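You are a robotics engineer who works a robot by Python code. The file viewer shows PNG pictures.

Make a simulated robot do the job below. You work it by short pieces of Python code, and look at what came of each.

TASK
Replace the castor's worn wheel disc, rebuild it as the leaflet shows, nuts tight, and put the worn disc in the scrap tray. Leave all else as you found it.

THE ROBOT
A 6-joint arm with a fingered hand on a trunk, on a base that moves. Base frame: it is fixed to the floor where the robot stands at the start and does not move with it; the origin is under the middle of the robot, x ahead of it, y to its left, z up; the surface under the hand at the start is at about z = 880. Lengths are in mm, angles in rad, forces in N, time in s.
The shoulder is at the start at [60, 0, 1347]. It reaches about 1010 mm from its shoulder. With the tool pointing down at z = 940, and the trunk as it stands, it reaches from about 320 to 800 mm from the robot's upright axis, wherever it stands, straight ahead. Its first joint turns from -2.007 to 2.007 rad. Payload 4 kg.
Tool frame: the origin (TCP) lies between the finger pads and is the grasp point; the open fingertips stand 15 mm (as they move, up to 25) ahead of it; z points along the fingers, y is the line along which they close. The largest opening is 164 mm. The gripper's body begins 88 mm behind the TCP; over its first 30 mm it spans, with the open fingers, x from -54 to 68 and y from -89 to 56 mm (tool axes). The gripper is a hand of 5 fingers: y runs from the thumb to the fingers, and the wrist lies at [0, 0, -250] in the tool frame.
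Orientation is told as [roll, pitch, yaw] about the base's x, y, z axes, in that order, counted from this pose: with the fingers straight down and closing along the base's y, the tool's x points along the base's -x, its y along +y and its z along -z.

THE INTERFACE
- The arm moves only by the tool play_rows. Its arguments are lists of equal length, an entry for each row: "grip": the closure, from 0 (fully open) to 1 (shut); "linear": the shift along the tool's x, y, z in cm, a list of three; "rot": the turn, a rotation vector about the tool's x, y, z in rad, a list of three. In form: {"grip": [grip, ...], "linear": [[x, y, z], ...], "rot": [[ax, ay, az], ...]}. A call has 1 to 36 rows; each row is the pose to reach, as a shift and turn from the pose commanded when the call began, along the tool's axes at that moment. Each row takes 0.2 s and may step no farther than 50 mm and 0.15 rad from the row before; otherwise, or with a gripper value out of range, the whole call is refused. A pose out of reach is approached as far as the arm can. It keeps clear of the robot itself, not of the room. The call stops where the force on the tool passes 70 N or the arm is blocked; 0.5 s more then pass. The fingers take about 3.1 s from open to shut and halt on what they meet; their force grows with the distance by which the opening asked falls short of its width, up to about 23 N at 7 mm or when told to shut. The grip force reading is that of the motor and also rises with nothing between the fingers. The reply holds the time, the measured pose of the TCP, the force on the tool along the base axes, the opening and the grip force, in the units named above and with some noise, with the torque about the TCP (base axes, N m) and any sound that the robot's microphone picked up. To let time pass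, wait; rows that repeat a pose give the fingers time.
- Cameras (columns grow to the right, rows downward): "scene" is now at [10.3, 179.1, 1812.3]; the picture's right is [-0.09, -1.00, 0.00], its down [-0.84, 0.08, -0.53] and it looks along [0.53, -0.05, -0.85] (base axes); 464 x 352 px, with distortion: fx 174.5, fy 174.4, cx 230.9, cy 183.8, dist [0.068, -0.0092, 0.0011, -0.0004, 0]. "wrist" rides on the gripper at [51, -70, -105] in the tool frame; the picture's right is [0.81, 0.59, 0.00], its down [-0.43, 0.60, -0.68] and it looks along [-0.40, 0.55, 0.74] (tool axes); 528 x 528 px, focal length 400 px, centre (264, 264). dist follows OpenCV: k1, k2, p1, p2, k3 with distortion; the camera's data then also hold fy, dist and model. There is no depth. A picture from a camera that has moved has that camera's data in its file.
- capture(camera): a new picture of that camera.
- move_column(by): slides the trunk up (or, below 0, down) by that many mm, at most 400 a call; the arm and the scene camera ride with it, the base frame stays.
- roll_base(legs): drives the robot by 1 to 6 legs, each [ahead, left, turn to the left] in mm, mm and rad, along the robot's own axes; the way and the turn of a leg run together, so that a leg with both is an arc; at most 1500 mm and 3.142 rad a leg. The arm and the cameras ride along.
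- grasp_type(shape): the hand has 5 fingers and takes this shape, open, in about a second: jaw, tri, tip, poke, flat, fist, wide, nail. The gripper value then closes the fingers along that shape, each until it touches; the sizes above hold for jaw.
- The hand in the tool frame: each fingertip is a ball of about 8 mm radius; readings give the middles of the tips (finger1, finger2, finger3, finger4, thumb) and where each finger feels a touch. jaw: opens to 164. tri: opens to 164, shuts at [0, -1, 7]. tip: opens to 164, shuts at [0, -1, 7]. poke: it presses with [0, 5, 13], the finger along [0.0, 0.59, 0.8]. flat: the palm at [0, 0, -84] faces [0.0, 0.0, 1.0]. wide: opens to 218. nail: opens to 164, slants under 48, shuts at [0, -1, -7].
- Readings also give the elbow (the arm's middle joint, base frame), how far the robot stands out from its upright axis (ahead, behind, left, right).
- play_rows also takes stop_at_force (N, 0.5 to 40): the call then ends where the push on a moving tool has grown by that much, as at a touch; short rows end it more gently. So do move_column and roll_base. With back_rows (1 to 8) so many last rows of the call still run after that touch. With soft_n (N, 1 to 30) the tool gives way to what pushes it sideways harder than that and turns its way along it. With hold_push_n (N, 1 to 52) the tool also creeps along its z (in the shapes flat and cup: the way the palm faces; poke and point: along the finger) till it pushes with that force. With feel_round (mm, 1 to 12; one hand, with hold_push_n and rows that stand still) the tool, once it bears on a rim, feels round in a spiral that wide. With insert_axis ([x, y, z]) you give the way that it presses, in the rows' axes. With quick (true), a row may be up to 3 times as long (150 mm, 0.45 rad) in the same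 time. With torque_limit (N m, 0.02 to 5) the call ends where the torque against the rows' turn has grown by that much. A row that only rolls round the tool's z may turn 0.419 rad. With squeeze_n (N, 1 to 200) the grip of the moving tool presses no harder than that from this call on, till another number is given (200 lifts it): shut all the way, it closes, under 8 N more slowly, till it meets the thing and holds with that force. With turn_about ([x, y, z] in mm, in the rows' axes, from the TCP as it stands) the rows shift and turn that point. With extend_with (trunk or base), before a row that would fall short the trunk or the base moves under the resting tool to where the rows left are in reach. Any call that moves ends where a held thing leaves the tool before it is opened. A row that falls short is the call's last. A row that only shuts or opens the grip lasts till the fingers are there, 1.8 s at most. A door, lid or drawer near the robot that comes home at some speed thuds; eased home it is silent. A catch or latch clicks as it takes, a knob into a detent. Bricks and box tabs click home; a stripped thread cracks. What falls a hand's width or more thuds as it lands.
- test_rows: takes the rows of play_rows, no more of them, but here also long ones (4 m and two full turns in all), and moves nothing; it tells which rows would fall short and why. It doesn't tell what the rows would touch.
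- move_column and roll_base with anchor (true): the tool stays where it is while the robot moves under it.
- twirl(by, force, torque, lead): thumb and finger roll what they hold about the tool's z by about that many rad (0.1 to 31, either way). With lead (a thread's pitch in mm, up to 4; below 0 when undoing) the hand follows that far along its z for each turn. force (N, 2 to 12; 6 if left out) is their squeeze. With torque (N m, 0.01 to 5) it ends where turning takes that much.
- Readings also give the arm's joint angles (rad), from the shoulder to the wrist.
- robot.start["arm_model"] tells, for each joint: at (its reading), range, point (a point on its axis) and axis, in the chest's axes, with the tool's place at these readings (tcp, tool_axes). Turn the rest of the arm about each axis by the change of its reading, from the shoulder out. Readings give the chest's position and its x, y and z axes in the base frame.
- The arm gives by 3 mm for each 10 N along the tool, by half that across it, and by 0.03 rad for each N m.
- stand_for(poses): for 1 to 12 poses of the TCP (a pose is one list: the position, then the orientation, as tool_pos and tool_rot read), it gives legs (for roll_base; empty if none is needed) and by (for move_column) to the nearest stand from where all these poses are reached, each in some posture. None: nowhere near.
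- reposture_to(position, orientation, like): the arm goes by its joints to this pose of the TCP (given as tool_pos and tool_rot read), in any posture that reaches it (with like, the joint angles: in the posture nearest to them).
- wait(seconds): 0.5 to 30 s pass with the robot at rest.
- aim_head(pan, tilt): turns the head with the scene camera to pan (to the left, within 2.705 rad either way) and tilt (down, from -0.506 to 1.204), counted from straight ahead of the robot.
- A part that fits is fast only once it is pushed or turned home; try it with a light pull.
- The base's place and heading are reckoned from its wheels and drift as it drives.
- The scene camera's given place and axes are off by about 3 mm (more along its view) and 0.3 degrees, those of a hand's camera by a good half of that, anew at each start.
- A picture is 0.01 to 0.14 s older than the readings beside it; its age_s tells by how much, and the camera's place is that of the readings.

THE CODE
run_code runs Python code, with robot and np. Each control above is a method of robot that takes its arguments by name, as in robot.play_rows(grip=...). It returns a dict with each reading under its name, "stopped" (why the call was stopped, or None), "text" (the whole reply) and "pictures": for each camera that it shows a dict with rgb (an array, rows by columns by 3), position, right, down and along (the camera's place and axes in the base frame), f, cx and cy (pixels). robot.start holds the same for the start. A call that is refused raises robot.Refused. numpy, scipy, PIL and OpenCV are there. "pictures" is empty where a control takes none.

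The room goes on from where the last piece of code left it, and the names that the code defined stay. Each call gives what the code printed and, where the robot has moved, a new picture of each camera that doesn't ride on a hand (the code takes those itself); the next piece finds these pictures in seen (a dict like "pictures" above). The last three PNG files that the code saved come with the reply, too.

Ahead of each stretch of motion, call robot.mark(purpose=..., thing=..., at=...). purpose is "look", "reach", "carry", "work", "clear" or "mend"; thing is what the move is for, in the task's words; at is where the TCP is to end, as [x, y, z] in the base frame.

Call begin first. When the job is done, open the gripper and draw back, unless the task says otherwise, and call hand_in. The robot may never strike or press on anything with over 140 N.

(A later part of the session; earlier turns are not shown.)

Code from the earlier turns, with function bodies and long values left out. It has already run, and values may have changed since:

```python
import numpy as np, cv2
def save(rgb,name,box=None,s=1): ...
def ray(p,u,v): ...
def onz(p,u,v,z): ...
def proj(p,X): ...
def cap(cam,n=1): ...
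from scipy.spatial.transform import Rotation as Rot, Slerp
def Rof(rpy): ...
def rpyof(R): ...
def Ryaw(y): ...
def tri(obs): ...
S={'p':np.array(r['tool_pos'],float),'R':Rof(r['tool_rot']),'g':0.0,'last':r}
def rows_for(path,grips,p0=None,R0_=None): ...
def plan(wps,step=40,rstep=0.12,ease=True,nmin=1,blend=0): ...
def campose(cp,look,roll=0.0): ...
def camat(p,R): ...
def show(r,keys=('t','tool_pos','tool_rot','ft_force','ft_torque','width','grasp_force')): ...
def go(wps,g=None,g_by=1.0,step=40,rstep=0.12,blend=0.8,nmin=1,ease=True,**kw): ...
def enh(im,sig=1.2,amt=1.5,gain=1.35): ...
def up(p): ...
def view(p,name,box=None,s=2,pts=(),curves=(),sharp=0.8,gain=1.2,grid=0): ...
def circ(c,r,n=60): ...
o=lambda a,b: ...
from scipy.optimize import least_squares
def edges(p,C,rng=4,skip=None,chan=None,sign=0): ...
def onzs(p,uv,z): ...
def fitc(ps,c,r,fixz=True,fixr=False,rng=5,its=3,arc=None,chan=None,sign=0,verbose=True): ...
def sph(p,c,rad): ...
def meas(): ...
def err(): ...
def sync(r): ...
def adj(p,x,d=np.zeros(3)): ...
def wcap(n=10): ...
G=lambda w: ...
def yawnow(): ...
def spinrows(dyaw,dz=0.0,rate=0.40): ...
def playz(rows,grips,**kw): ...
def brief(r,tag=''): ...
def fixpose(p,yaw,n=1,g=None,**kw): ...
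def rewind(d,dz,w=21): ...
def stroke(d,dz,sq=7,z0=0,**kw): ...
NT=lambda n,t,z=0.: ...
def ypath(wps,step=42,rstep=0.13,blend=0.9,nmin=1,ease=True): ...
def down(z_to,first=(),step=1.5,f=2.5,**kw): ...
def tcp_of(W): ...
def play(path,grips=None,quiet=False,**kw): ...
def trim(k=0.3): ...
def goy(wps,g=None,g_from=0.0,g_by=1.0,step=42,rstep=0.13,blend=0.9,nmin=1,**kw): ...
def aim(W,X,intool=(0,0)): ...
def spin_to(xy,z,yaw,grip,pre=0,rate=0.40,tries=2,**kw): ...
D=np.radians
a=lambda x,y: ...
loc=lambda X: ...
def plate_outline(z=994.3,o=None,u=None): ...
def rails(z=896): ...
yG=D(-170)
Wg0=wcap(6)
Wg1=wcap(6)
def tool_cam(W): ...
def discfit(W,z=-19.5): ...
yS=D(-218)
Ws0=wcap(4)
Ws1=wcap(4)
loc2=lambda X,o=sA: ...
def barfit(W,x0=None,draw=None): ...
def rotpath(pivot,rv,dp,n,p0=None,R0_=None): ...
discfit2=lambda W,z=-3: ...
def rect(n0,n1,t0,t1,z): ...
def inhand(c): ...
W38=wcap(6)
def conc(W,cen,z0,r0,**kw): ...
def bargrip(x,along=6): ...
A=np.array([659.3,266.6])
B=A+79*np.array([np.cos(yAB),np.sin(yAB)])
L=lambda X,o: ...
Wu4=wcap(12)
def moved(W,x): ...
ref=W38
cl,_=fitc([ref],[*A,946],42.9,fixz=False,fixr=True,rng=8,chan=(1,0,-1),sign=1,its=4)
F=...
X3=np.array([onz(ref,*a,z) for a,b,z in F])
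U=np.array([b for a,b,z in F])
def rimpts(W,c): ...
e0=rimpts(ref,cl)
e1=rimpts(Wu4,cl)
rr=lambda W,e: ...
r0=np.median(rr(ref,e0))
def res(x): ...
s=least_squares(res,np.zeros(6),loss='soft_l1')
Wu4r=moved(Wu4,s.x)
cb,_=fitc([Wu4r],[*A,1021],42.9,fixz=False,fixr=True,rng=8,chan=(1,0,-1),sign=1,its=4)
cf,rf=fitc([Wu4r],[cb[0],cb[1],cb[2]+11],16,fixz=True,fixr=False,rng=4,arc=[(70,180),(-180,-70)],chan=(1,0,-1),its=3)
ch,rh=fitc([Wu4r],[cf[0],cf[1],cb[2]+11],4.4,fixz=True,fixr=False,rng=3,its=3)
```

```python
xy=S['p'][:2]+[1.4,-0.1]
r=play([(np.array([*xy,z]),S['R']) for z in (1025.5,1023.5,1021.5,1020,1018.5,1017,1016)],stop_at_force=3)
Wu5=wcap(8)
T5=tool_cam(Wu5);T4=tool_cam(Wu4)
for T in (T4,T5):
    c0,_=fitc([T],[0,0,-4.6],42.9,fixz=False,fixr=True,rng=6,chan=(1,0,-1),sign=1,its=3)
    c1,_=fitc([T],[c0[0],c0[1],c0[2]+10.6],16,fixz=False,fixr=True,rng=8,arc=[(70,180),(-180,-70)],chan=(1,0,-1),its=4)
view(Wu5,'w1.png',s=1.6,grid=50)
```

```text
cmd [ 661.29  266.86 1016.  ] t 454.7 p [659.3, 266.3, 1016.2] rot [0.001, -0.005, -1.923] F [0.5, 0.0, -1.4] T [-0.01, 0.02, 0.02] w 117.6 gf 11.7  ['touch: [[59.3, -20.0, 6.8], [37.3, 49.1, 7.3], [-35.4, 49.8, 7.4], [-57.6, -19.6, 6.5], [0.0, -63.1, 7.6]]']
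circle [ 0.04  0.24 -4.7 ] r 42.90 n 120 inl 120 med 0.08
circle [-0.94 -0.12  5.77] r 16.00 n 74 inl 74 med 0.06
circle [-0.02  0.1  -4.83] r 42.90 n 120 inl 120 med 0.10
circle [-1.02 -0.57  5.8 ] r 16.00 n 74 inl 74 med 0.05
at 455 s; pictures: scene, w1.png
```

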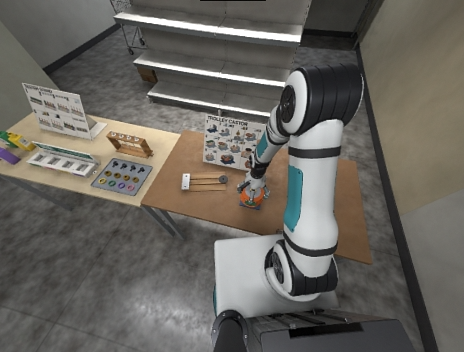

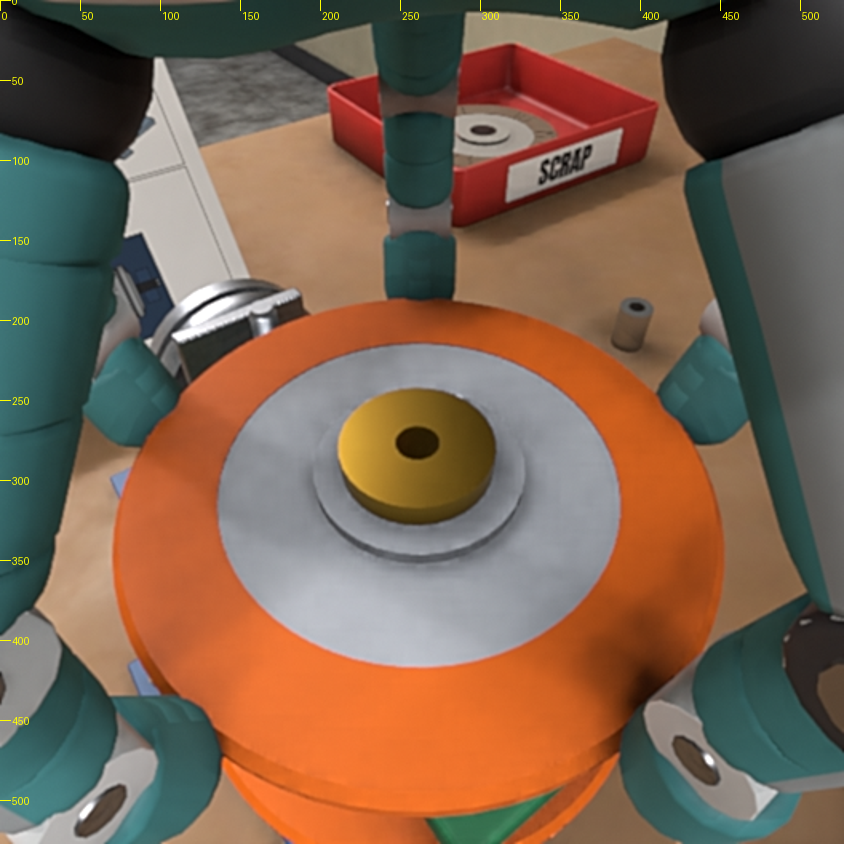

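```python
xy=S['p'][:2]+inhand([-0.05,-0.2,0])[:2]
r=play([(np.array([*xy,z]),S['R']) for z in (1012,1007,1002,997,992,987,984,982,980.5,979.3,978.2,977.2)],stop_at_force=4)
Wu6=wcap(8)
T=tool_cam(Wu6)
c0,_=fitc([T],[0,0,-4.6],42.9,fixz=False,fixr=True,rng=6,chan=(1,0,-1),sign=1,its=3)
c1,_=fitc([T],[c0[0],c0[1],c0[2]+10.6],16,fixz=False,fixr=True,rng=8,arc=[(70,180),(-180,-70)],chan=(1,0,-1),its=4)
view(Wu6,'w1.png',s=1.6,grid=50);print(tcp_of(Wu6)[0])
```

```text
cmd [661.12 266.98 980.1 ] t 457.7 p [659.0, 267.7, 980.1] rot [0.0, -0.005, -1.923] F [0.8, 0.4, -0.9] T [0.0, -0.01, -0.01] w 117.5 gf 12.3 stopped in row 12: the force on the tool changed by as much as was asked; the commanded pose now lies on the row's line, as far along as the tool got ['touch: [[59.2, -19.8, 6.0], [36.2, 48.8, 7.2], [-36.0, 48.6, 7.7], [-58.0, -20.3, 6.9], [1.1, -63.6, 7.6]]']
circle [ 0.02 -0.15 -4.7 ] r 42.90 n 120 inl 120 med 0.08
circle [-0.62 -0.6   6.33] r 16.00 n 62 inl 62 med 0.05
[659.97 266.63 980.18]
at 458 s; pictures: scene, w1.png
```

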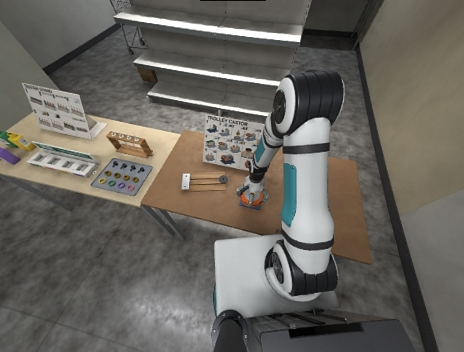

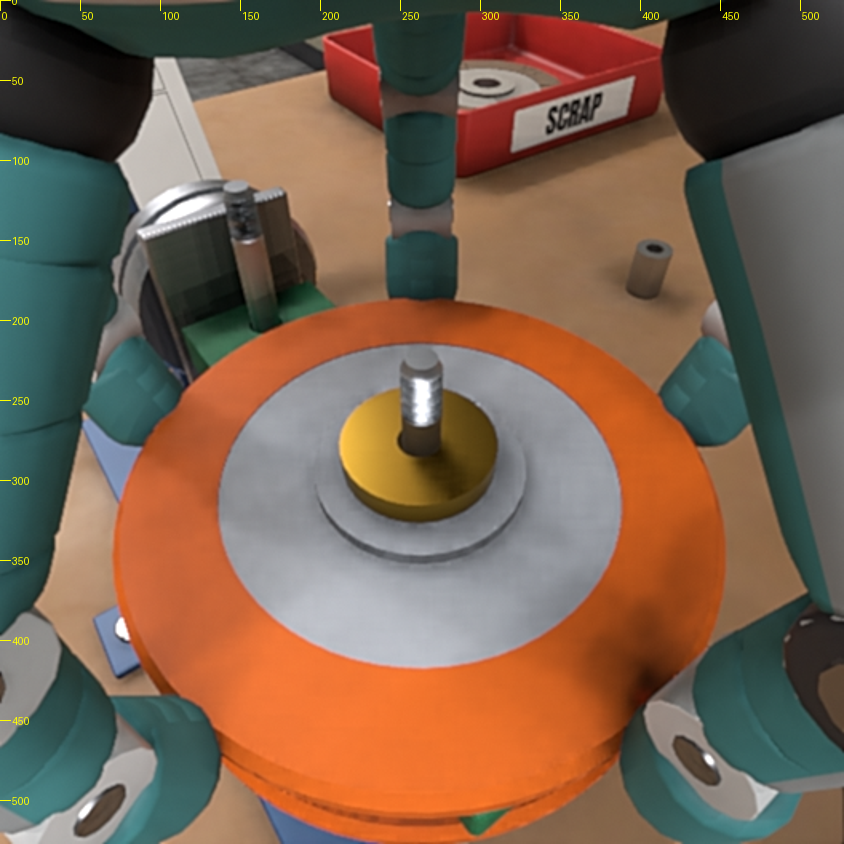

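```python
robot.mark(purpose='clear',thing='upper wheel disc',at=[661,267,1040])
p0=S['p'].copy();R_=S['R']
path=[(p0,R_),(p0,R_)]+[(p0+[0,0,dz],R_) for dz in (4,16,36,54,62)]
r=play(path,[G(146)]*len(path))
if r['stopped']: print('STOP',r['stopped'])
else:
    Wu7=wcap(6);view(Wu7,'w2.png',s=1.6,grid=50)
    r=robot.grasp_type(shape='tip');S['last']=r;S['g']=0.0
    robot.mark(purpose='reach',thing='upper sleeve',at=[672,36,903.5])
    r=goy([((668,150,1042),D(-160)),((672,36,945),yS)],g=G(32),g_by=0.6)
    Wv0=wcap(10);view(Wv0,'w1.png',s=1.6,grid=50,pts=[[671,35.5,906]])
```

```text
cmd [ 661.12  266.98 1042.1 ] t 460.7 p [659.6, 268.4, 1042.2] rot [0.001, -0.005, -1.923] F [0.0, -0.7, -0.5] T [0.0, 0.02, 0.01] w 145.9 gf 0.1  []
cmd [672.  36. 945.] t 465.9 p [671.6, 36.3, 945.1] rot [-0.001, -0.001, 2.475] F [0.7, 0.0, 0.0] T [0.01, -0.02, 0.03] w 31.1 gf 0.0  []
at 466 s; pictures: scene, w2.png, w1.png
```

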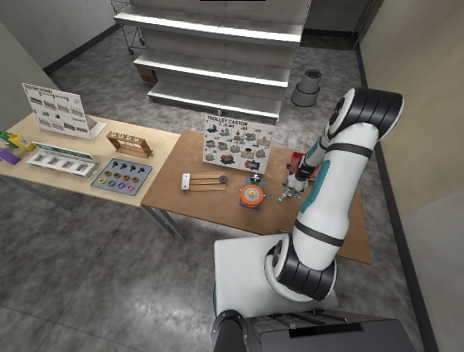

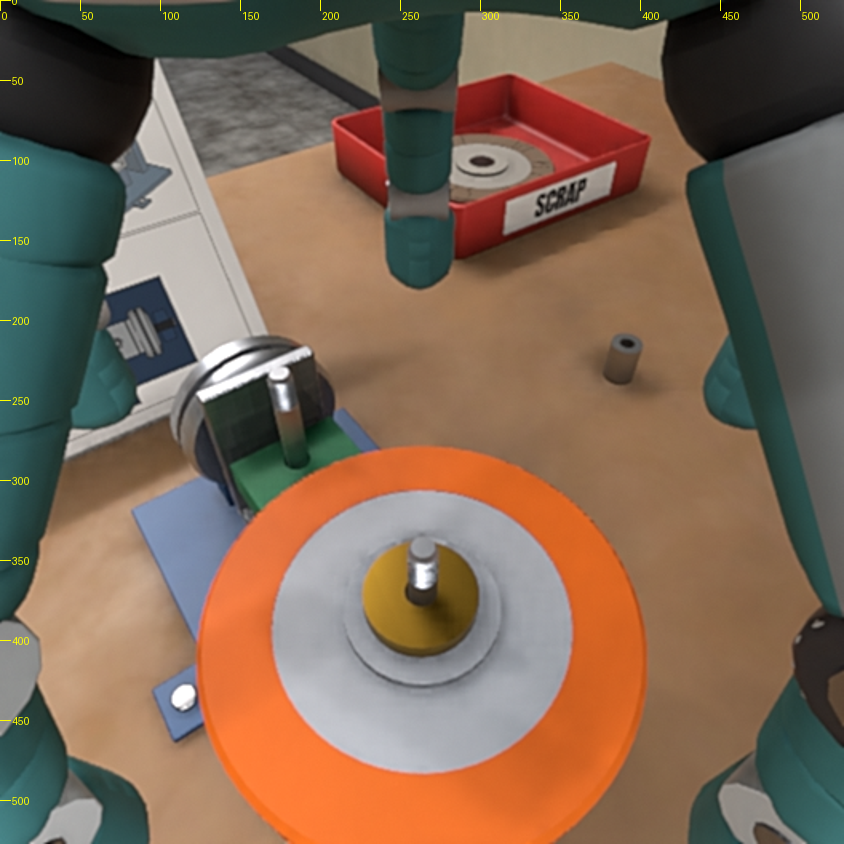

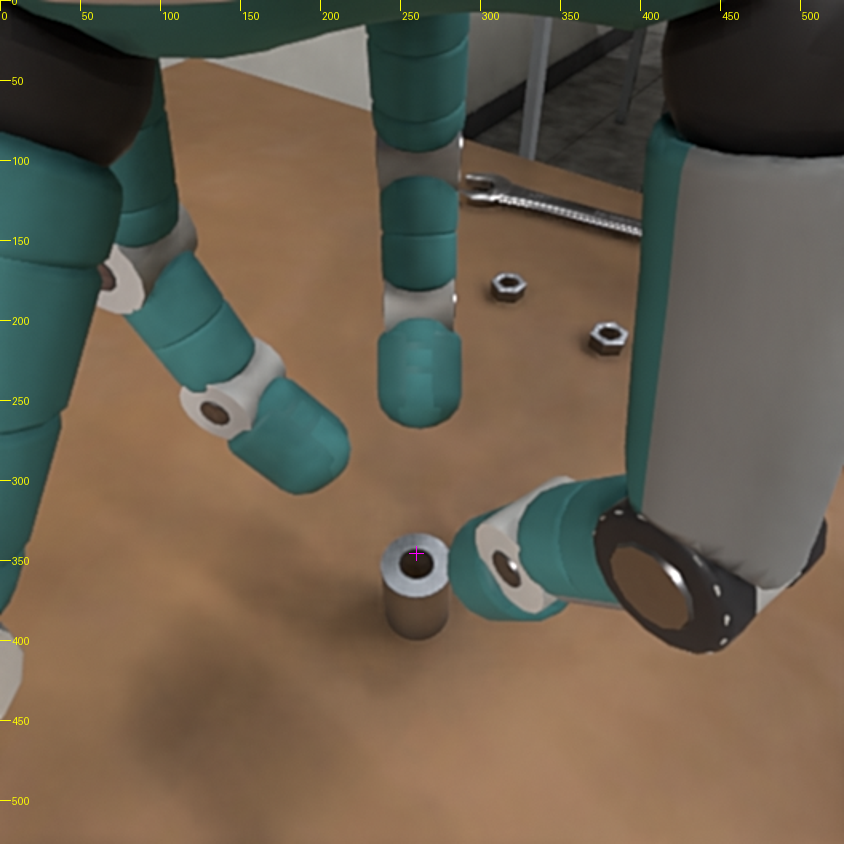

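```python
c=onz(Wv0,416/1.6,563/1.6,906);print(c)
ch,rh=fitc([Wv0],c,4.4,fixz=True,fixr=False,rng=3,its=3)
co,ro=fitc([Wv0],ch,9,fixz=True,fixr=False,rng=3,its=3)
print(tri([(Wv0,416/1.6,563/1.6),(Wu7,627/1.6,343/1.6)]))
print('nuts',onz(Wv0,508/1.6,281/1.6,886.5),onz(Wv0,609/1.6,332/1.6,886.5))
print(tcp_of(Wv0)[0],aim(Wv0,ch))
view(Wv0,'w1.png',box=(220,320,300,410),s=8,curves=[circ(ch,rh,20),circ(co,ro,30),circ([co[0],co[1],880],9,30)])
view(Ws0,'w2.png',s=1.4);view(Ws1,'w3.png',s=1.4)
print(tcp_of(Ws0)[0],tcp_of(Ws1)[0])
```

```text
[673.79  36.08 906.  ]
circle [674.06  36.43 906.  ] r 4.33 n 120 inl 120 med 0.03
circle [674.14  36.45 906.  ] r 9.08 n 114 inl 107 med 0.06
(array([672.05,  35.14, 905.23]), [array([-1.1, -3.2]), array([-1.5,  0.6])])
nuts [519.28  32.04 886.5 ] [542.22  77.15 886.5 ]
[670.93  36.26 944.55] [675.13  36.17]
[731.39 238.73 987.68] [ 731.95  238.53 1043.59]
at 466 s; pictures: w1.png, w2.png, w3.png
```

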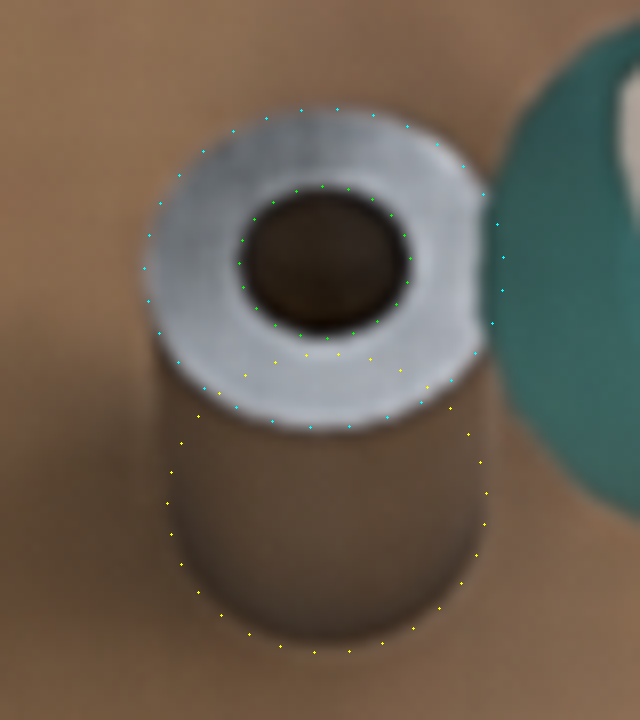

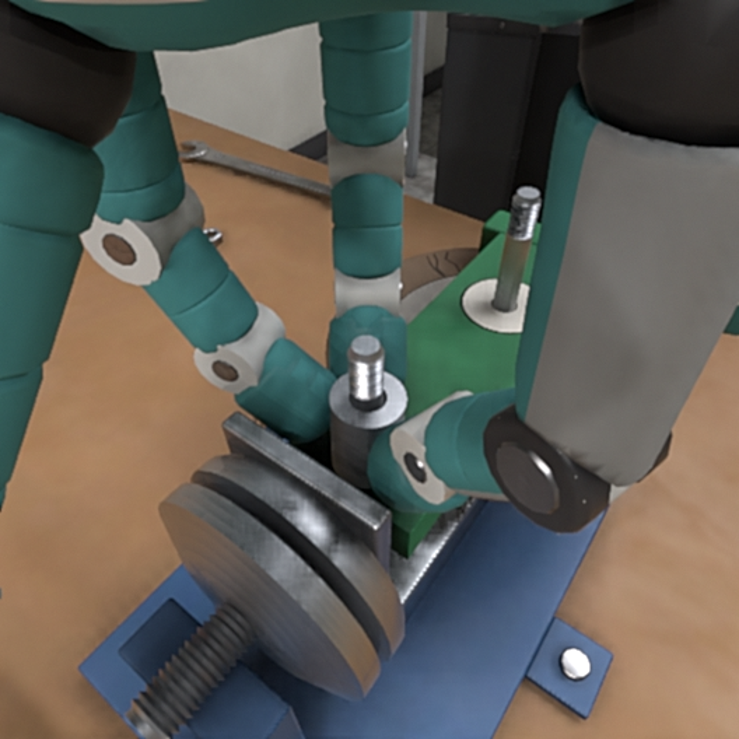

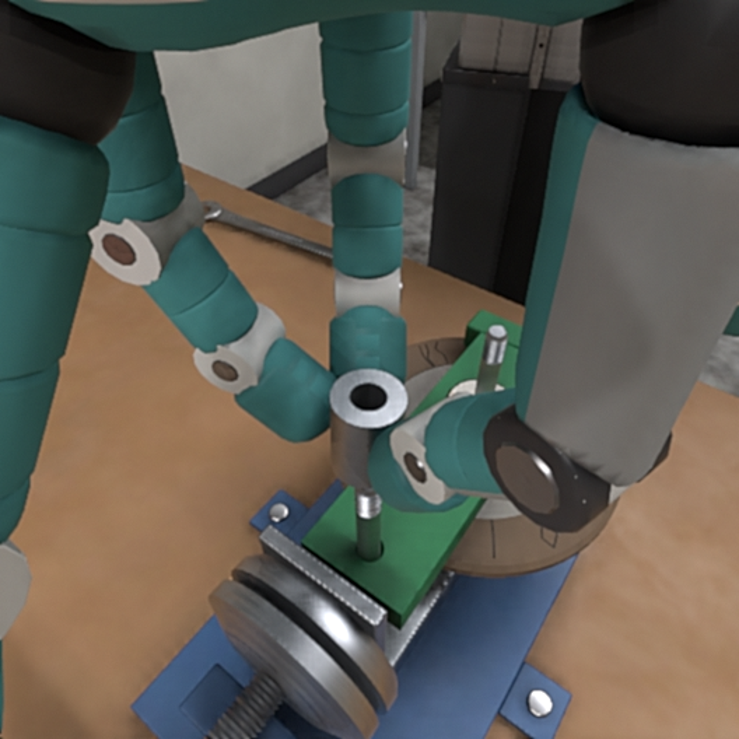

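```python
xy=np.array([674.8,36.1])
r=play([(np.array([*xy,z]),S['R']) for z in (940,928,917,911,908.7)],G(29))
Wv1=wcap(8);T=tool_cam(Wv1)
T0=tool_cam(Ws0)
c_,_=fitc([T0],onz(T0,368/1.4,397/1.4,2),9,fixz=False,fixr=True,rng=3,its=3)
view(Wv1,'w1.png',box=(180,200,340,360),s=5,grid=20,curves=[circ(tcp_of(Wv1)[0]+inhand([c_[0],c_[1],-2.7]),9,30)])
```

```text
cmd [674.8  36.1 908.7] t 467.3 p [672.9, 36.9, 908.8] rot [-0.003, -0.001, 2.475] F [0.6, -0.1, 0.2] T [0.05, 0.05, -0.02] w 29.0 gf 0.0  []
circle [-1.58 -2.81  5.1 ] r 9.00 n 120 inl 116 med 0.06
at 467 s; pictures: scene, w1.png
```

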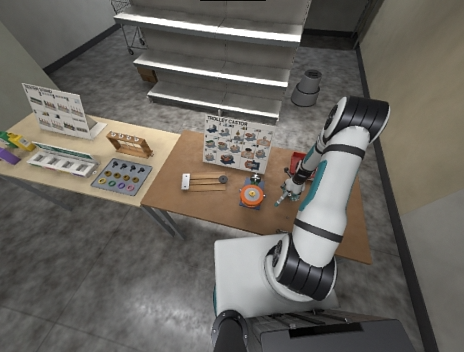

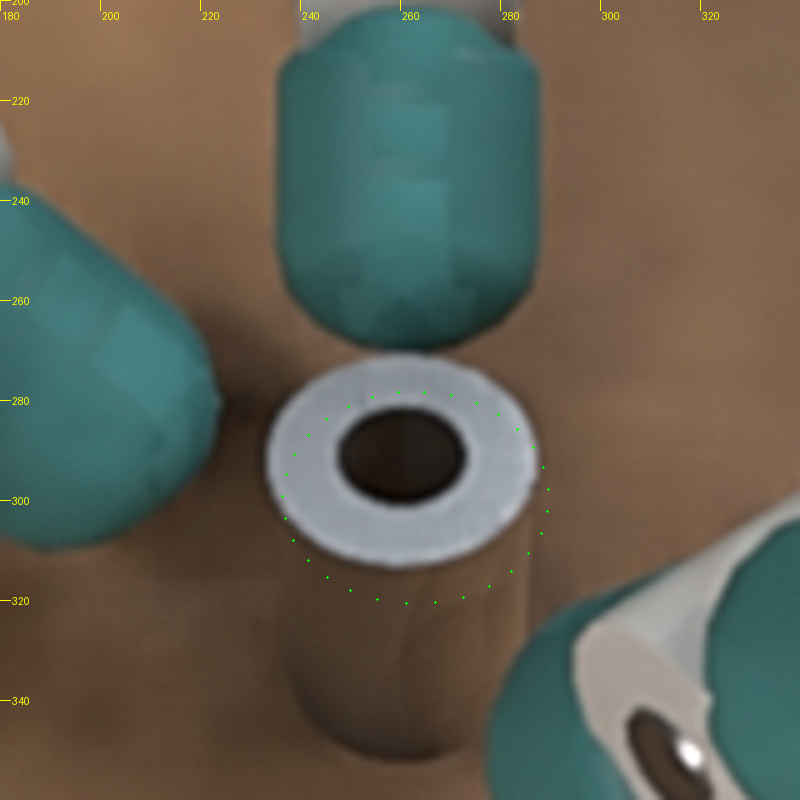

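```python
r=play([(S['p'],S['R'])]*3,1.0,squeeze_n=7)
Wv2=wcap(6)
if not r['stopped'] and 8<r['width']<22:
    robot.mark(purpose='carry',thing='upper sleeve',at=[B[0],B[1],992])
    p=S['p']
    r=goy([((p[0],p[1],950),yS),((690,70,1040),yS),((725,205,1050),yS),((B[0]+0.8,B[1],1042),yS)],step=38)
    Wv3=wcap(10);view(Wv3,'w1.png',s=1.6,grid=50,pts=[[*B,1007],[*A,1007]])
    view(Wv3,'w2.png',box=(200,250,330,420),s=5,grid=20)
    print(tcp_of(Wv3)[0])
```

```text
cmd [674.8  36.1 908.7] t 469.2 p [672.7, 36.8, 908.6] rot [-0.003, -0.001, 2.475] F [0.0, 0.7, -1.1] T [0.02, -0.01, -0.01] w 12.8 gf 7.2  ['touch: [-, [4.8, 7.9, 6.8], [-4.4, 7.0, 6.5], -, [-0.4, -7.6, 6.3]]']
cmd [ 734.19  239.19 1042.  ] t 472.3 p [732.1, 239.8, 1043.1] rot [-0.001, -0.001, 2.475] F [0.2, -1.1, -0.4] T [-0.03, -0.04, -0.01] w 12.3 gf 7.1  ['touch: [-, [5.9, 6.6, 6.8], [-3.9, 7.1, 7.7], -, [0.3, -8.1, 5.7]]']
[ 731.56  239.06 1041.92]
at 472 s; pictures: scene, w1.png, w2.png
```

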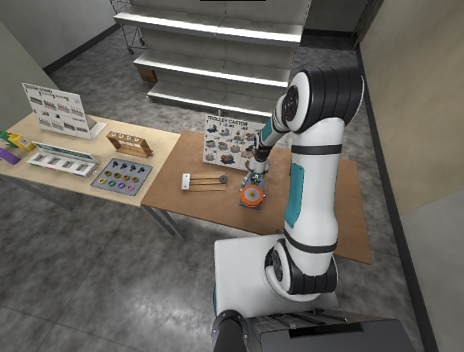

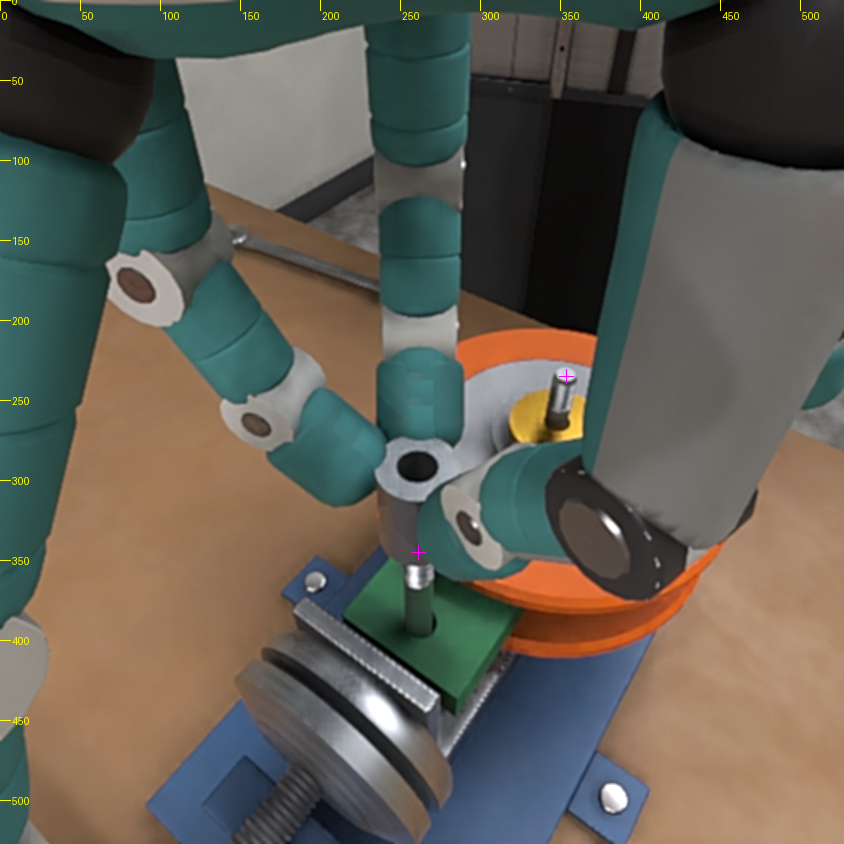

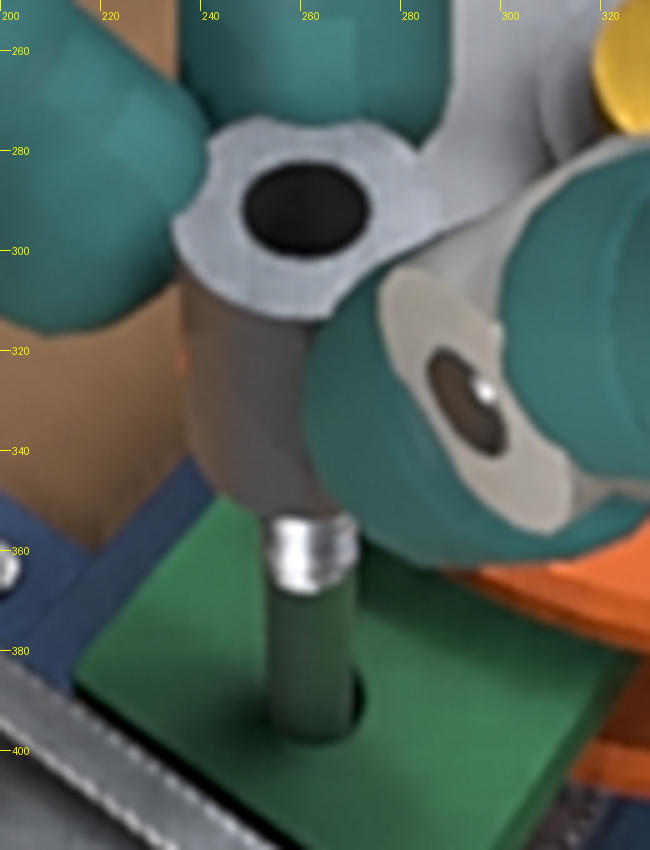

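```python
def patch(W,X,half=14,s=1):
    u,v=proj(W,X)[0];return u,v
def ortho(W,X,half,res=0.25):
    g=np.arange(-half,half+1e-6,res);xx,yy=np.meshgrid(g,g)
    P=np.stack([X[0]+xx.ravel(),X[1]+yy.ravel(),np.full(xx.size,X[2])],1);uv=proj(W,P).astype(np.float32).reshape(len(g),len(g),2)-0.5
    return cv2.remap(W['rgb'].astype(np.float32),uv[...,0],uv[...,1],cv2.INTER_CUBIC)
def match(Wa,Wb,X,half=8,srch=5,res=0.25):
    a=ortho(Wa,X,half,res);b=ortho(Wb,X,half+srch,res)
    m=cv2.matchTemplate(b,a,cv2.TM_CCOEFF_NORMED);j,i=np.unravel_index(m.argmax(),m.shape)
    def sub(l,c,r): return 0.5*(l-r)/(l-2*c+r)
    di=sub(*m[j,i-1:i+2]) if 0<i<m.shape[1]-1 else 0;dj=sub(*m[j-1:j+2,i]) if 0<j<m.shape[0]-1 else 0
    d=np.array([(i+di)*res-srch,(j+dj)*res-srch,0]);return proj(Wb,np.array(X)+d)[0],m.max(),d
def register(ref,W,Xs,halfs,verbose=True):
    U=[];K=[]
    for X,h in zip(Xs,halfs):
        u,q,d=match(ref,W,X,h)
        if verbose: print(np.round(X,1),'q %.2f'%q,d[:2])
        if q>0.75: U.append(u);K.append(X)
    U=np.array(U);K=np.array(K)
    f=lambda x:np.concatenate([(proj(moved(W,x),K)-U).ravel()/0.3,x[3:]/0.002,x[:3]/3])
    s=least_squares(f,np.zeros(6),loss='soft_l1')
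    if verbose: print('shift',s.x[:3],'rot',s.x[3:]*1000,'res',np.round(f(s.x)[:-6]*.3,1))
    return moved(W,s.x)
Xs=[onz(Ws1,266/1.4,533/1.4,993),onz(Ws1,382/1.4,615/1.4,993),onz(Ws1,497/1.4,332/1.4,1007),onz(Ws1,280/1.4,512/1.4,886),onz(Ws1,540/1.4,703/1.4,886),onz(Ws1,135/1.4,705/1.4,888)]
Wv3r=register(Ws1,Wv3,Xs,[6,6,5,12,12,10])
Ws0r=register(Ws1,Ws0,Xs[:3]+Xs[4:5],[5,5,5,12])
for Wx,nm in((Ws0r,'Ws0'),(Ws1,'Ws1'),(Wv3r,'Wv3')): print(nm,tcp_of(Wx)[0])
view(Ws1,'w2.png',box=(200,250,330,420),s=5,grid=20)
```

```text
[749.  211.8 993. ] q 0.97 [-0.01  0.12]
[762.2 251.3 993. ] q 0.98 [-0.02  0.26]
[ 658.3  266.2 1007. ] q 0.72 [0.27 0.26]
[690.7 178.2 886. ] q 0.98 [0.39 0.52]
[741.5 314.2 886. ] q 0.94 [0.15 0.41]
[788.9 155.4 888. ] q 0.99 [0.66 0.69]
shift [ 0.27 -0.03 -0.36] rot [-1.96  2.11 -1.35] res [ 0.1  0.2 -0.   0.  -0.2 -0.   0.2  0.  -0.1 -0.6]
[749.  211.8 993. ] q 0.38 [1.96 5.  ]
[762.2 251.3 993. ] q 0.78 [0.49 0.3 ]
[ 658.3  266.2 1007. ] q 0.86 [0.02 0.05]
[741.5 314.2 886. ] q 0.93 [-0.17  0.05]
shift [-0.7  -0.41  0.46] rot [ 0.68 -3.92 -1.86] res [-0.1 -0.1  0.   0.1  0.1  0.1]
Ws0 [731.06 238.55 987.8 ]
Ws1 [ 731.95  238.53 1043.59]
Wv3 [ 731.58  238.93 1041.78]
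at 472 s; pictures: w2.png
```

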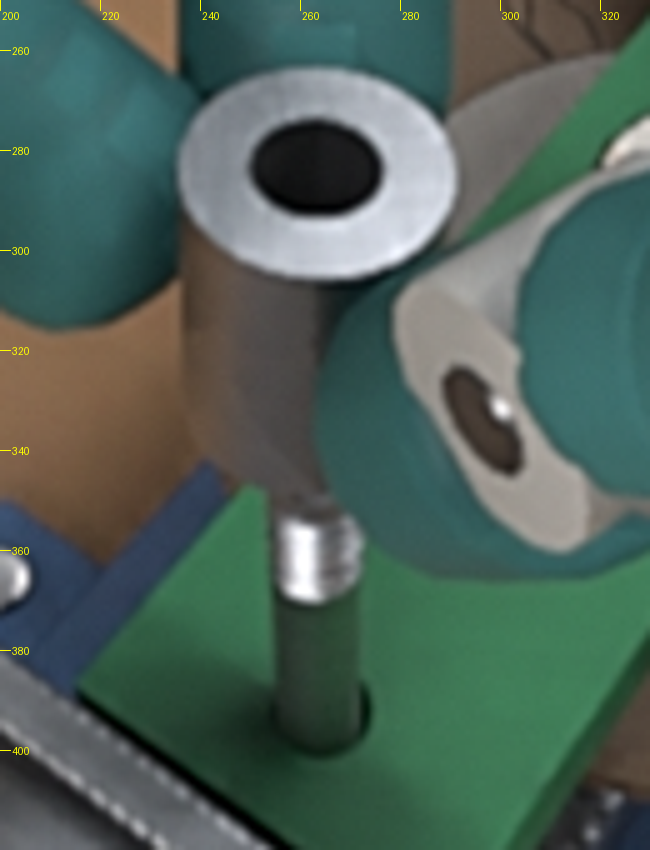

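```python
xy=S['p'][:2]+[-0.6,0.3]
r=play([(np.array([*xy,z]),S['R']) for z in (1040,1038,1036,1034.5,1033,1031.5,1029,1025,1020,1015,1010,1005,1000,997,995,993.5,992.3,991.3,990.5)],stop_at_force=2.5)
Wv4=wcap(8);view(Wv4,'w1.png',s=1.6,grid=50);print(tcp_of(Wv4)[0])
```

```text
cmd [733.59 239.49 993.2 ] t 476.5 p [732.6, 240.0, 993.2] rot [-0.001, -0.001, 2.475] F [0.3, 0.4, -0.4] T [-0.02, -0.02, 0.01] w 12.3 gf 6.9 stopped in row 19: the force on the tool changed by as much as was asked; the commanded pose now lies on the row's line, as far along as the tool got ['touch: [-, [5.4, 7.1, 8.1], [-4.1, 7.0, 6.8], -, [-0.1, -8.2, 6.0]]']
[733.37 239.36 993.62]
at 477 s; pictures: scene, w1.png
```

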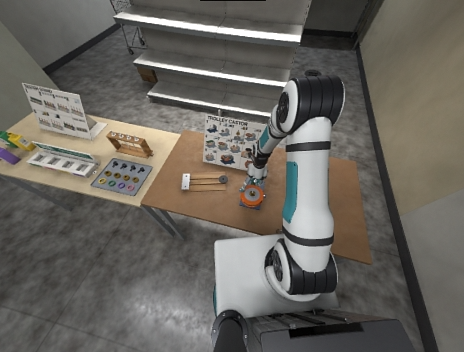

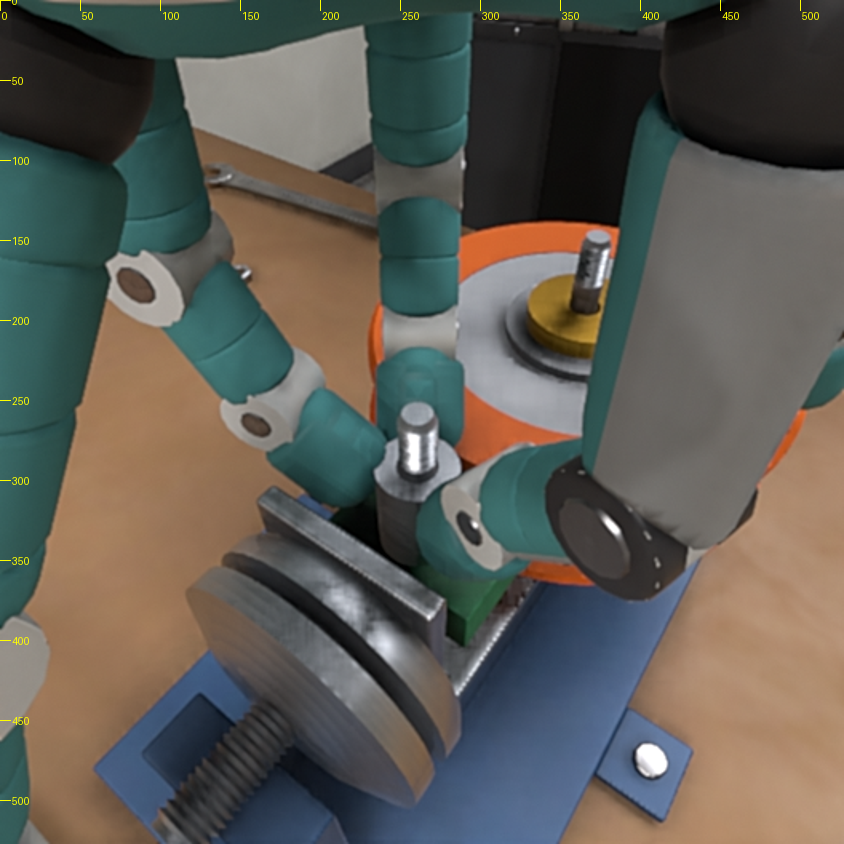

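```python
robot.mark(purpose='clear',thing='upper sleeve',at=[733.6,239.5,1045])
p0=S['p'].copy();R_=S['R']
path=[(p0,R_),(p0,R_)]+[(p0+[0,0,dz],R_) for dz in (5,18,38)]
r=play(path,[G(28)]*len(path))
if r['stopped']: print('STOP',r['stopped'])
else:
    robot.mark(purpose='reach',thing='guard',at=[822,416.7,905.2])
    yGr=D(-183.1)
    r=goy([((p0[0],p0[1],1052),yS),((790,380,1045),D(-190)),((822,416.7,1000),yGr),((822,416.7,935),yGr)],g=G(74),g_from=0.2,g_by=0.7)
    Wq0=wcap(10);view(Wq0,'w1.png',s=1.6,grid=50,curves=[circ([821,416,900],29.3)])
```

```text
cmd [ 733.59  239.49 1031.2 ] t 478.8 p [731.9, 239.7, 1031.4] rot [-0.001, 0.001, 2.475] F [-0.6, -0.2, -0.1] T [0.0, -0.01, 0.01] w 28.2 gf 0.1  []
cmd [822.  416.7 935. ] t 481.1 p [819.9, 416.2, 933.7] rot [0.007, 0.0, 3.087] F [0.1, -0.1, -0.4] T [0.01, 0.0, 0.03] w 74.0 gf 0.0  []
at 481 s; pictures: scene, w1.png
```

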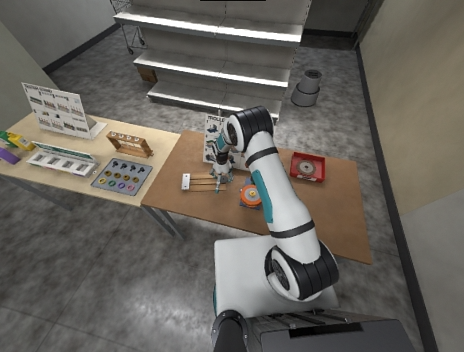

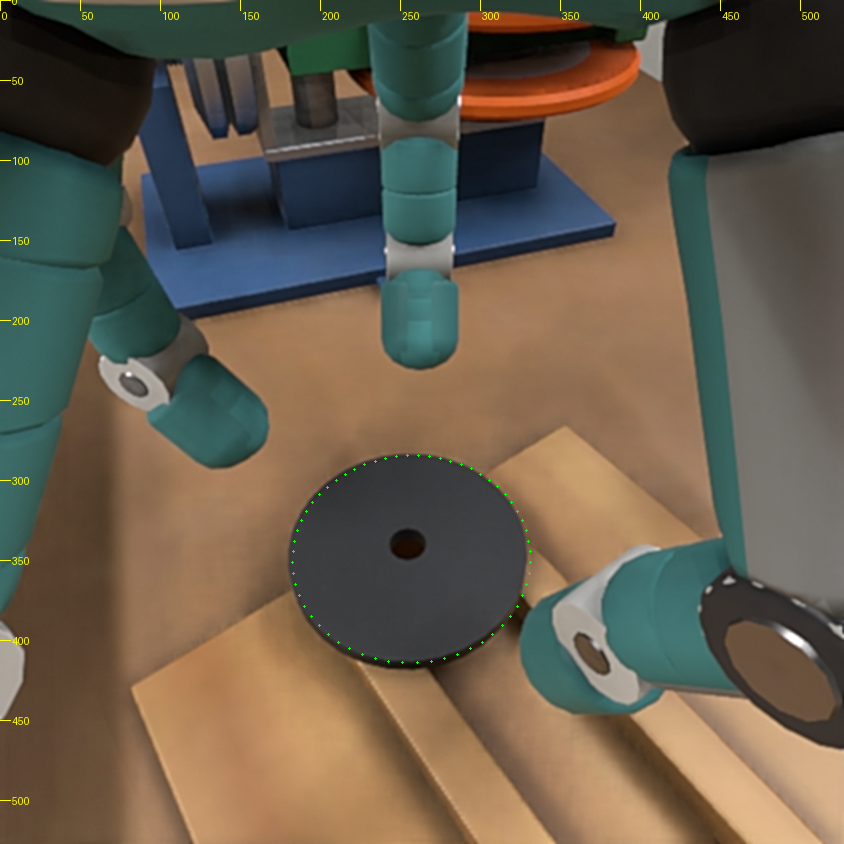

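```python
cg,rg=fitc([Wq0],[821.5,415.5,900],29.3,fixz=False,fixr=True,rng=4,arc=[(65,180),(-180,-65)],its=3)
ch,rh=fitc([Wq0],cg,4.4,rng=3,its=3)
pp,_=tcp_of(Wq0);print(pp)
xy=aim(Wq0,ch);zg=S['p'][2]+(cg[2]-pp[2])+5.0;print(xy,zg)
zg=float(np.clip(zg,904.5,906.5))
r=play([(np.array([*xy,z]),S['R']) for z in (931,925,920,915,910,907,zg)],G(70),stop_at_force=3)
Wq1=wcap(6);T=tool_cam(Wq1)
c1,_=fitc([T],[0,0,-5],29.3,fixz=False,fixr=True,rng=6,arc=[(65,180),(-180,-65)],its=4)
view(Wq1,'w1.png',s=1.6,grid=50)
```

```text
circle [821.78 415.64 900.89] r 29.30 n 77 inl 77 med 0.04
circle [821.67 415.45 900.89] r 4.42 n 120 inl 120 med 0.03
[818.59 416.44 932.95]
[825.08 415.71] 907.9446678947738
cmd [825.08 415.71 906.5 ] t 482.9 p [823.3, 416.3, 904.8] rot [0.007, 0.0, 3.087] F [0.9, -0.7, 0.3] T [0.02, -0.03, -0.01] w 70.2 gf 0.0  []
circle [-0.06  0.16 -3.3 ] r 29.30 n 76 inl 76 med 0.05
at 483 s; pictures: scene, w1.png
```

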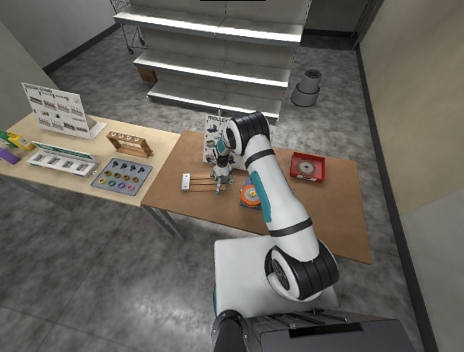

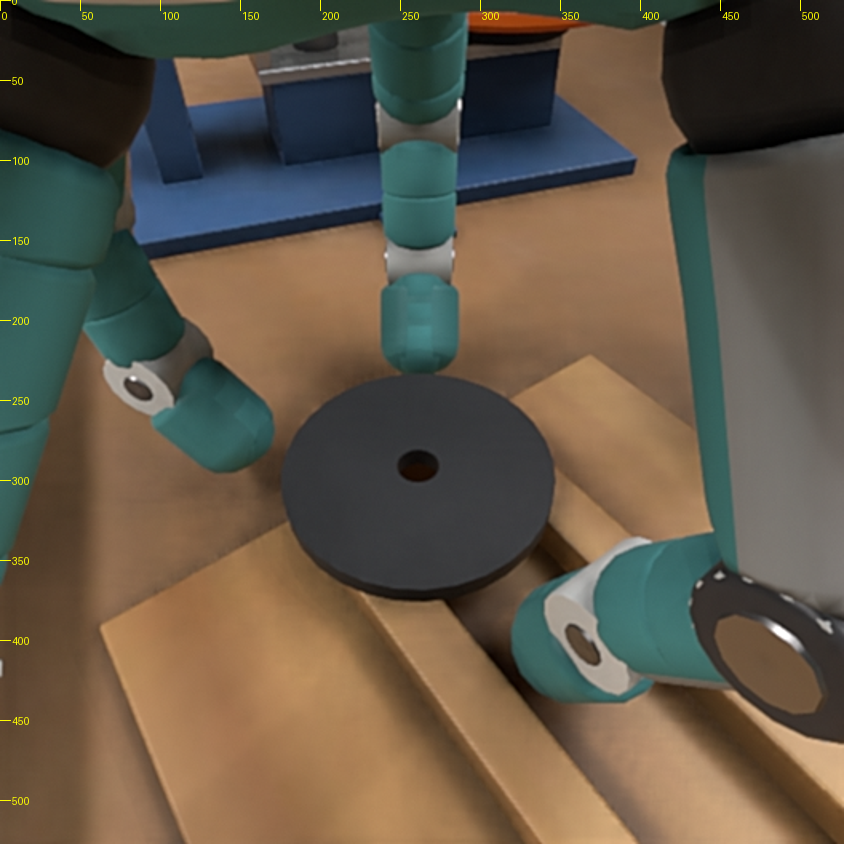

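```python
p=S['p']+[0,0,0.8]
r=play([(p,S['R'])]*3,1.0,squeeze_n=8)
if not r['stopped'] and 45<r['width']<62:
    robot.mark(purpose='carry',thing='guard',at=[A[0],A[1],994.5])
    r=goy([((p[0],p[1],950),yGr),((780,395,1030),D(-180)),((690,310,1046),yG),((A[0]+1.5,A[1],1030),yG)],step=38)
    Wq2=wcap(10);view(Wq2,'w1.png',s=1.6,grid=50,pts=[[*B,1007],[*A,1007]])
    T=tool_cam(Wq2)
    c1,_=fitc([T],[0,0,-4.2],29.3,fixz=False,fixr=True,rng=6,arc=[(65,180),(-180,-65)],its=4)
    c2,_=fitc([T],c1,4.4,rng=3)
    print(tcp_of(Wq2)[0],tcp_of(Wg0)[0],tcp_of(Wg1)[0])
    view(Wg0,'w2.png',s=1.4);view(Wg1,'w3.png',s=1.4)
```

```text
cmd [825.08 415.71 907.3 ] t 485.1 p [823.1, 415.9, 906.5] rot [0.007, 0.0, 3.087] F [-0.5, -0.4, 0.4] T [-0.03, -0.01, 0.0] w 53.6 gf 8.1  ['touch: [-, [18.0, 21.4, 6.2], [-15.8, 21.7, 5.4], -, [-1.2, -29.4, 5.9]]']
cmd [ 660.8  266.6 1030. ] t 487.5 p [659.0, 265.7, 1029.2] rot [0.002, -0.006, -2.967] F [0.1, -0.2, -0.8] T [0.04, -0.01, 0.0] w 53.6 gf 7.5  ['touch: [-, [18.2, 21.9, 7.1], [-16.3, 21.7, 5.7], -, [-0.4, -28.7, 5.7]]']
circle [-0.83 -1.04 -4.26] r 29.30 n 75 inl 71 med 0.10
circle [-1.08 -1.04 -4.26] r 4.63 n 120 inl 120 med 0.04
[ 658.58  265.15 1027.96] [657.52 265.96 994.22] [ 658.69  264.98 1022.33]
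at 487 s; pictures: scene, w1.png, w2.png, w3.png
```

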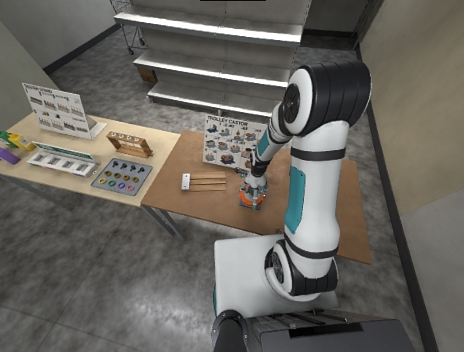

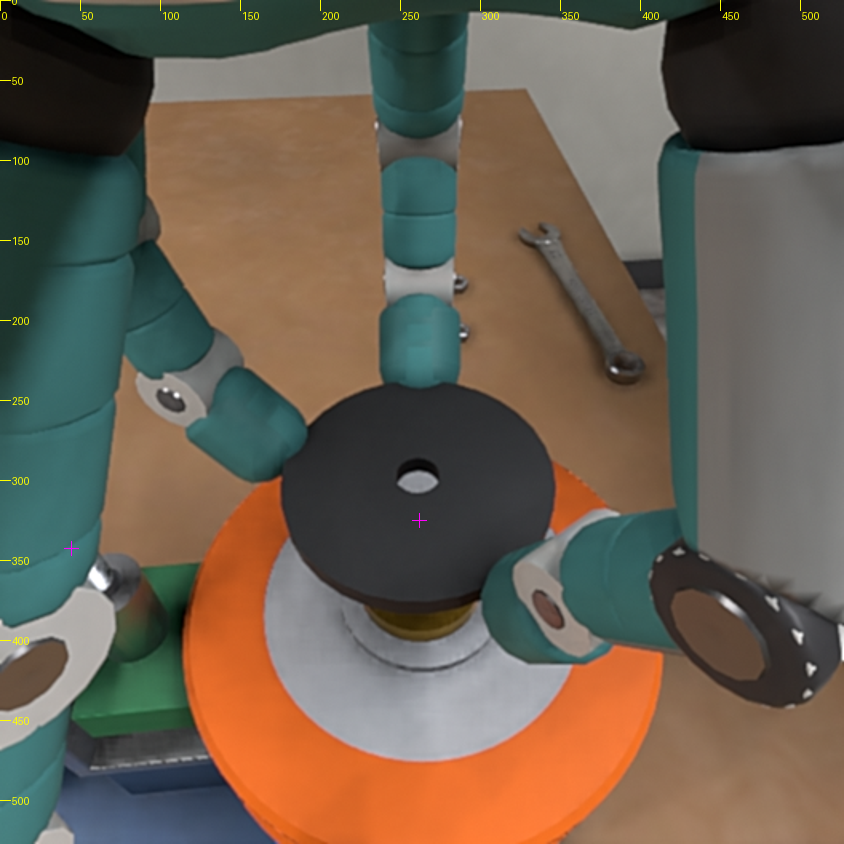

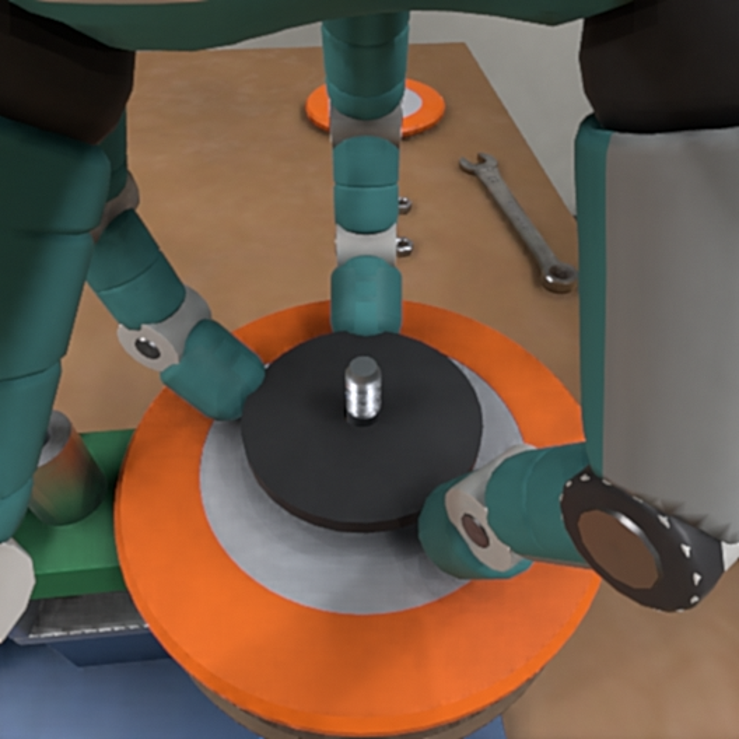

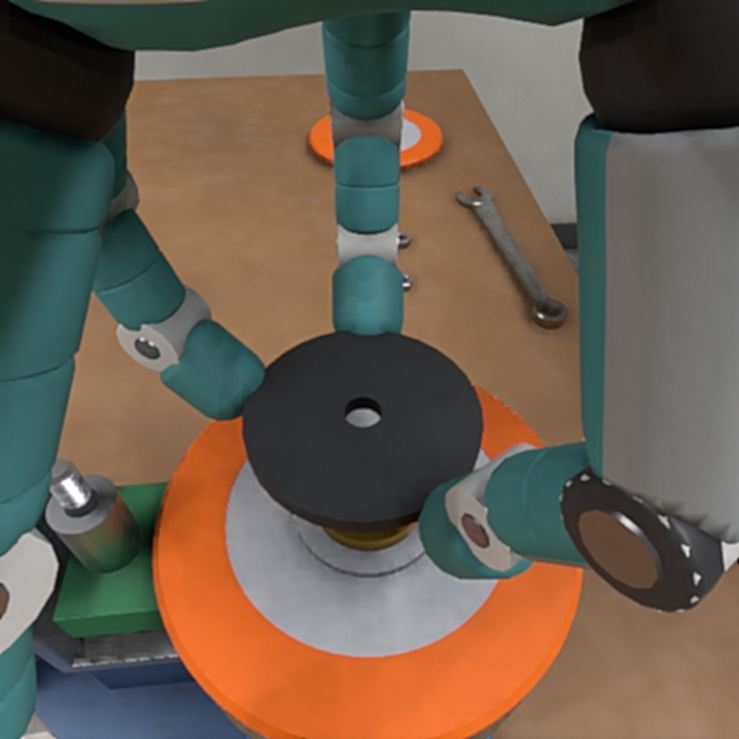

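```python
g7,_=fitc([Wu7],[*A,974],42.9,fixz=False,fixr=True,rng=8,chan=(1,0,-1),sign=1,its=4)
f7,_=fitc([Wu7],[g7[0],g7[1],g7[2]+11],16,fixz=False,fixr=True,rng=5,arc=[(70,150),(-150,-70)],chan=(1,0,-1),its=4)
view(Wu7,'w2.png',box=(240,325,290,390),s=12,grid=10)
g2,_=fitc([Wq2],[*A,974],42.9,fixz=False,fixr=True,rng=8,chan=(1,0,-1),sign=1,its=4,arc=[(-100,100)])
h2,_=fitc([Wq2],tcp_of(Wq2)[0]+inhand(c1),29.3,fixz=False,fixr=True,rng=3,arc=[(65,180),(-180,-65)],its=3)
k2,_=fitc([Wq2],h2,4.6,rng=3)
view(Wq2,'w1.png',box=(140,220,390,500),s=3.2,curves=[circ(g2,42.9),circ(h2,29.3),circ(k2,4.6,16)])
```

```text
circle [657.59 266.66 974.72] r 42.90 n 120 inl 120 med 0.06
circle [658.07 266.97 985.51] r 16.00 n 53 inl 53 med 0.02
circle [658.32 266.81 973.17] r 42.90 n 55 inl 55 med 0.02
circle [ 659.1   266.2  1023.72] r 29.30 n 75 inl 72 med 0.12
circle [ 659.45  266.37 1023.72] r 4.65 n 120 inl 120 med 0.04
at 487 s; pictures: w2.png, w1.png
```

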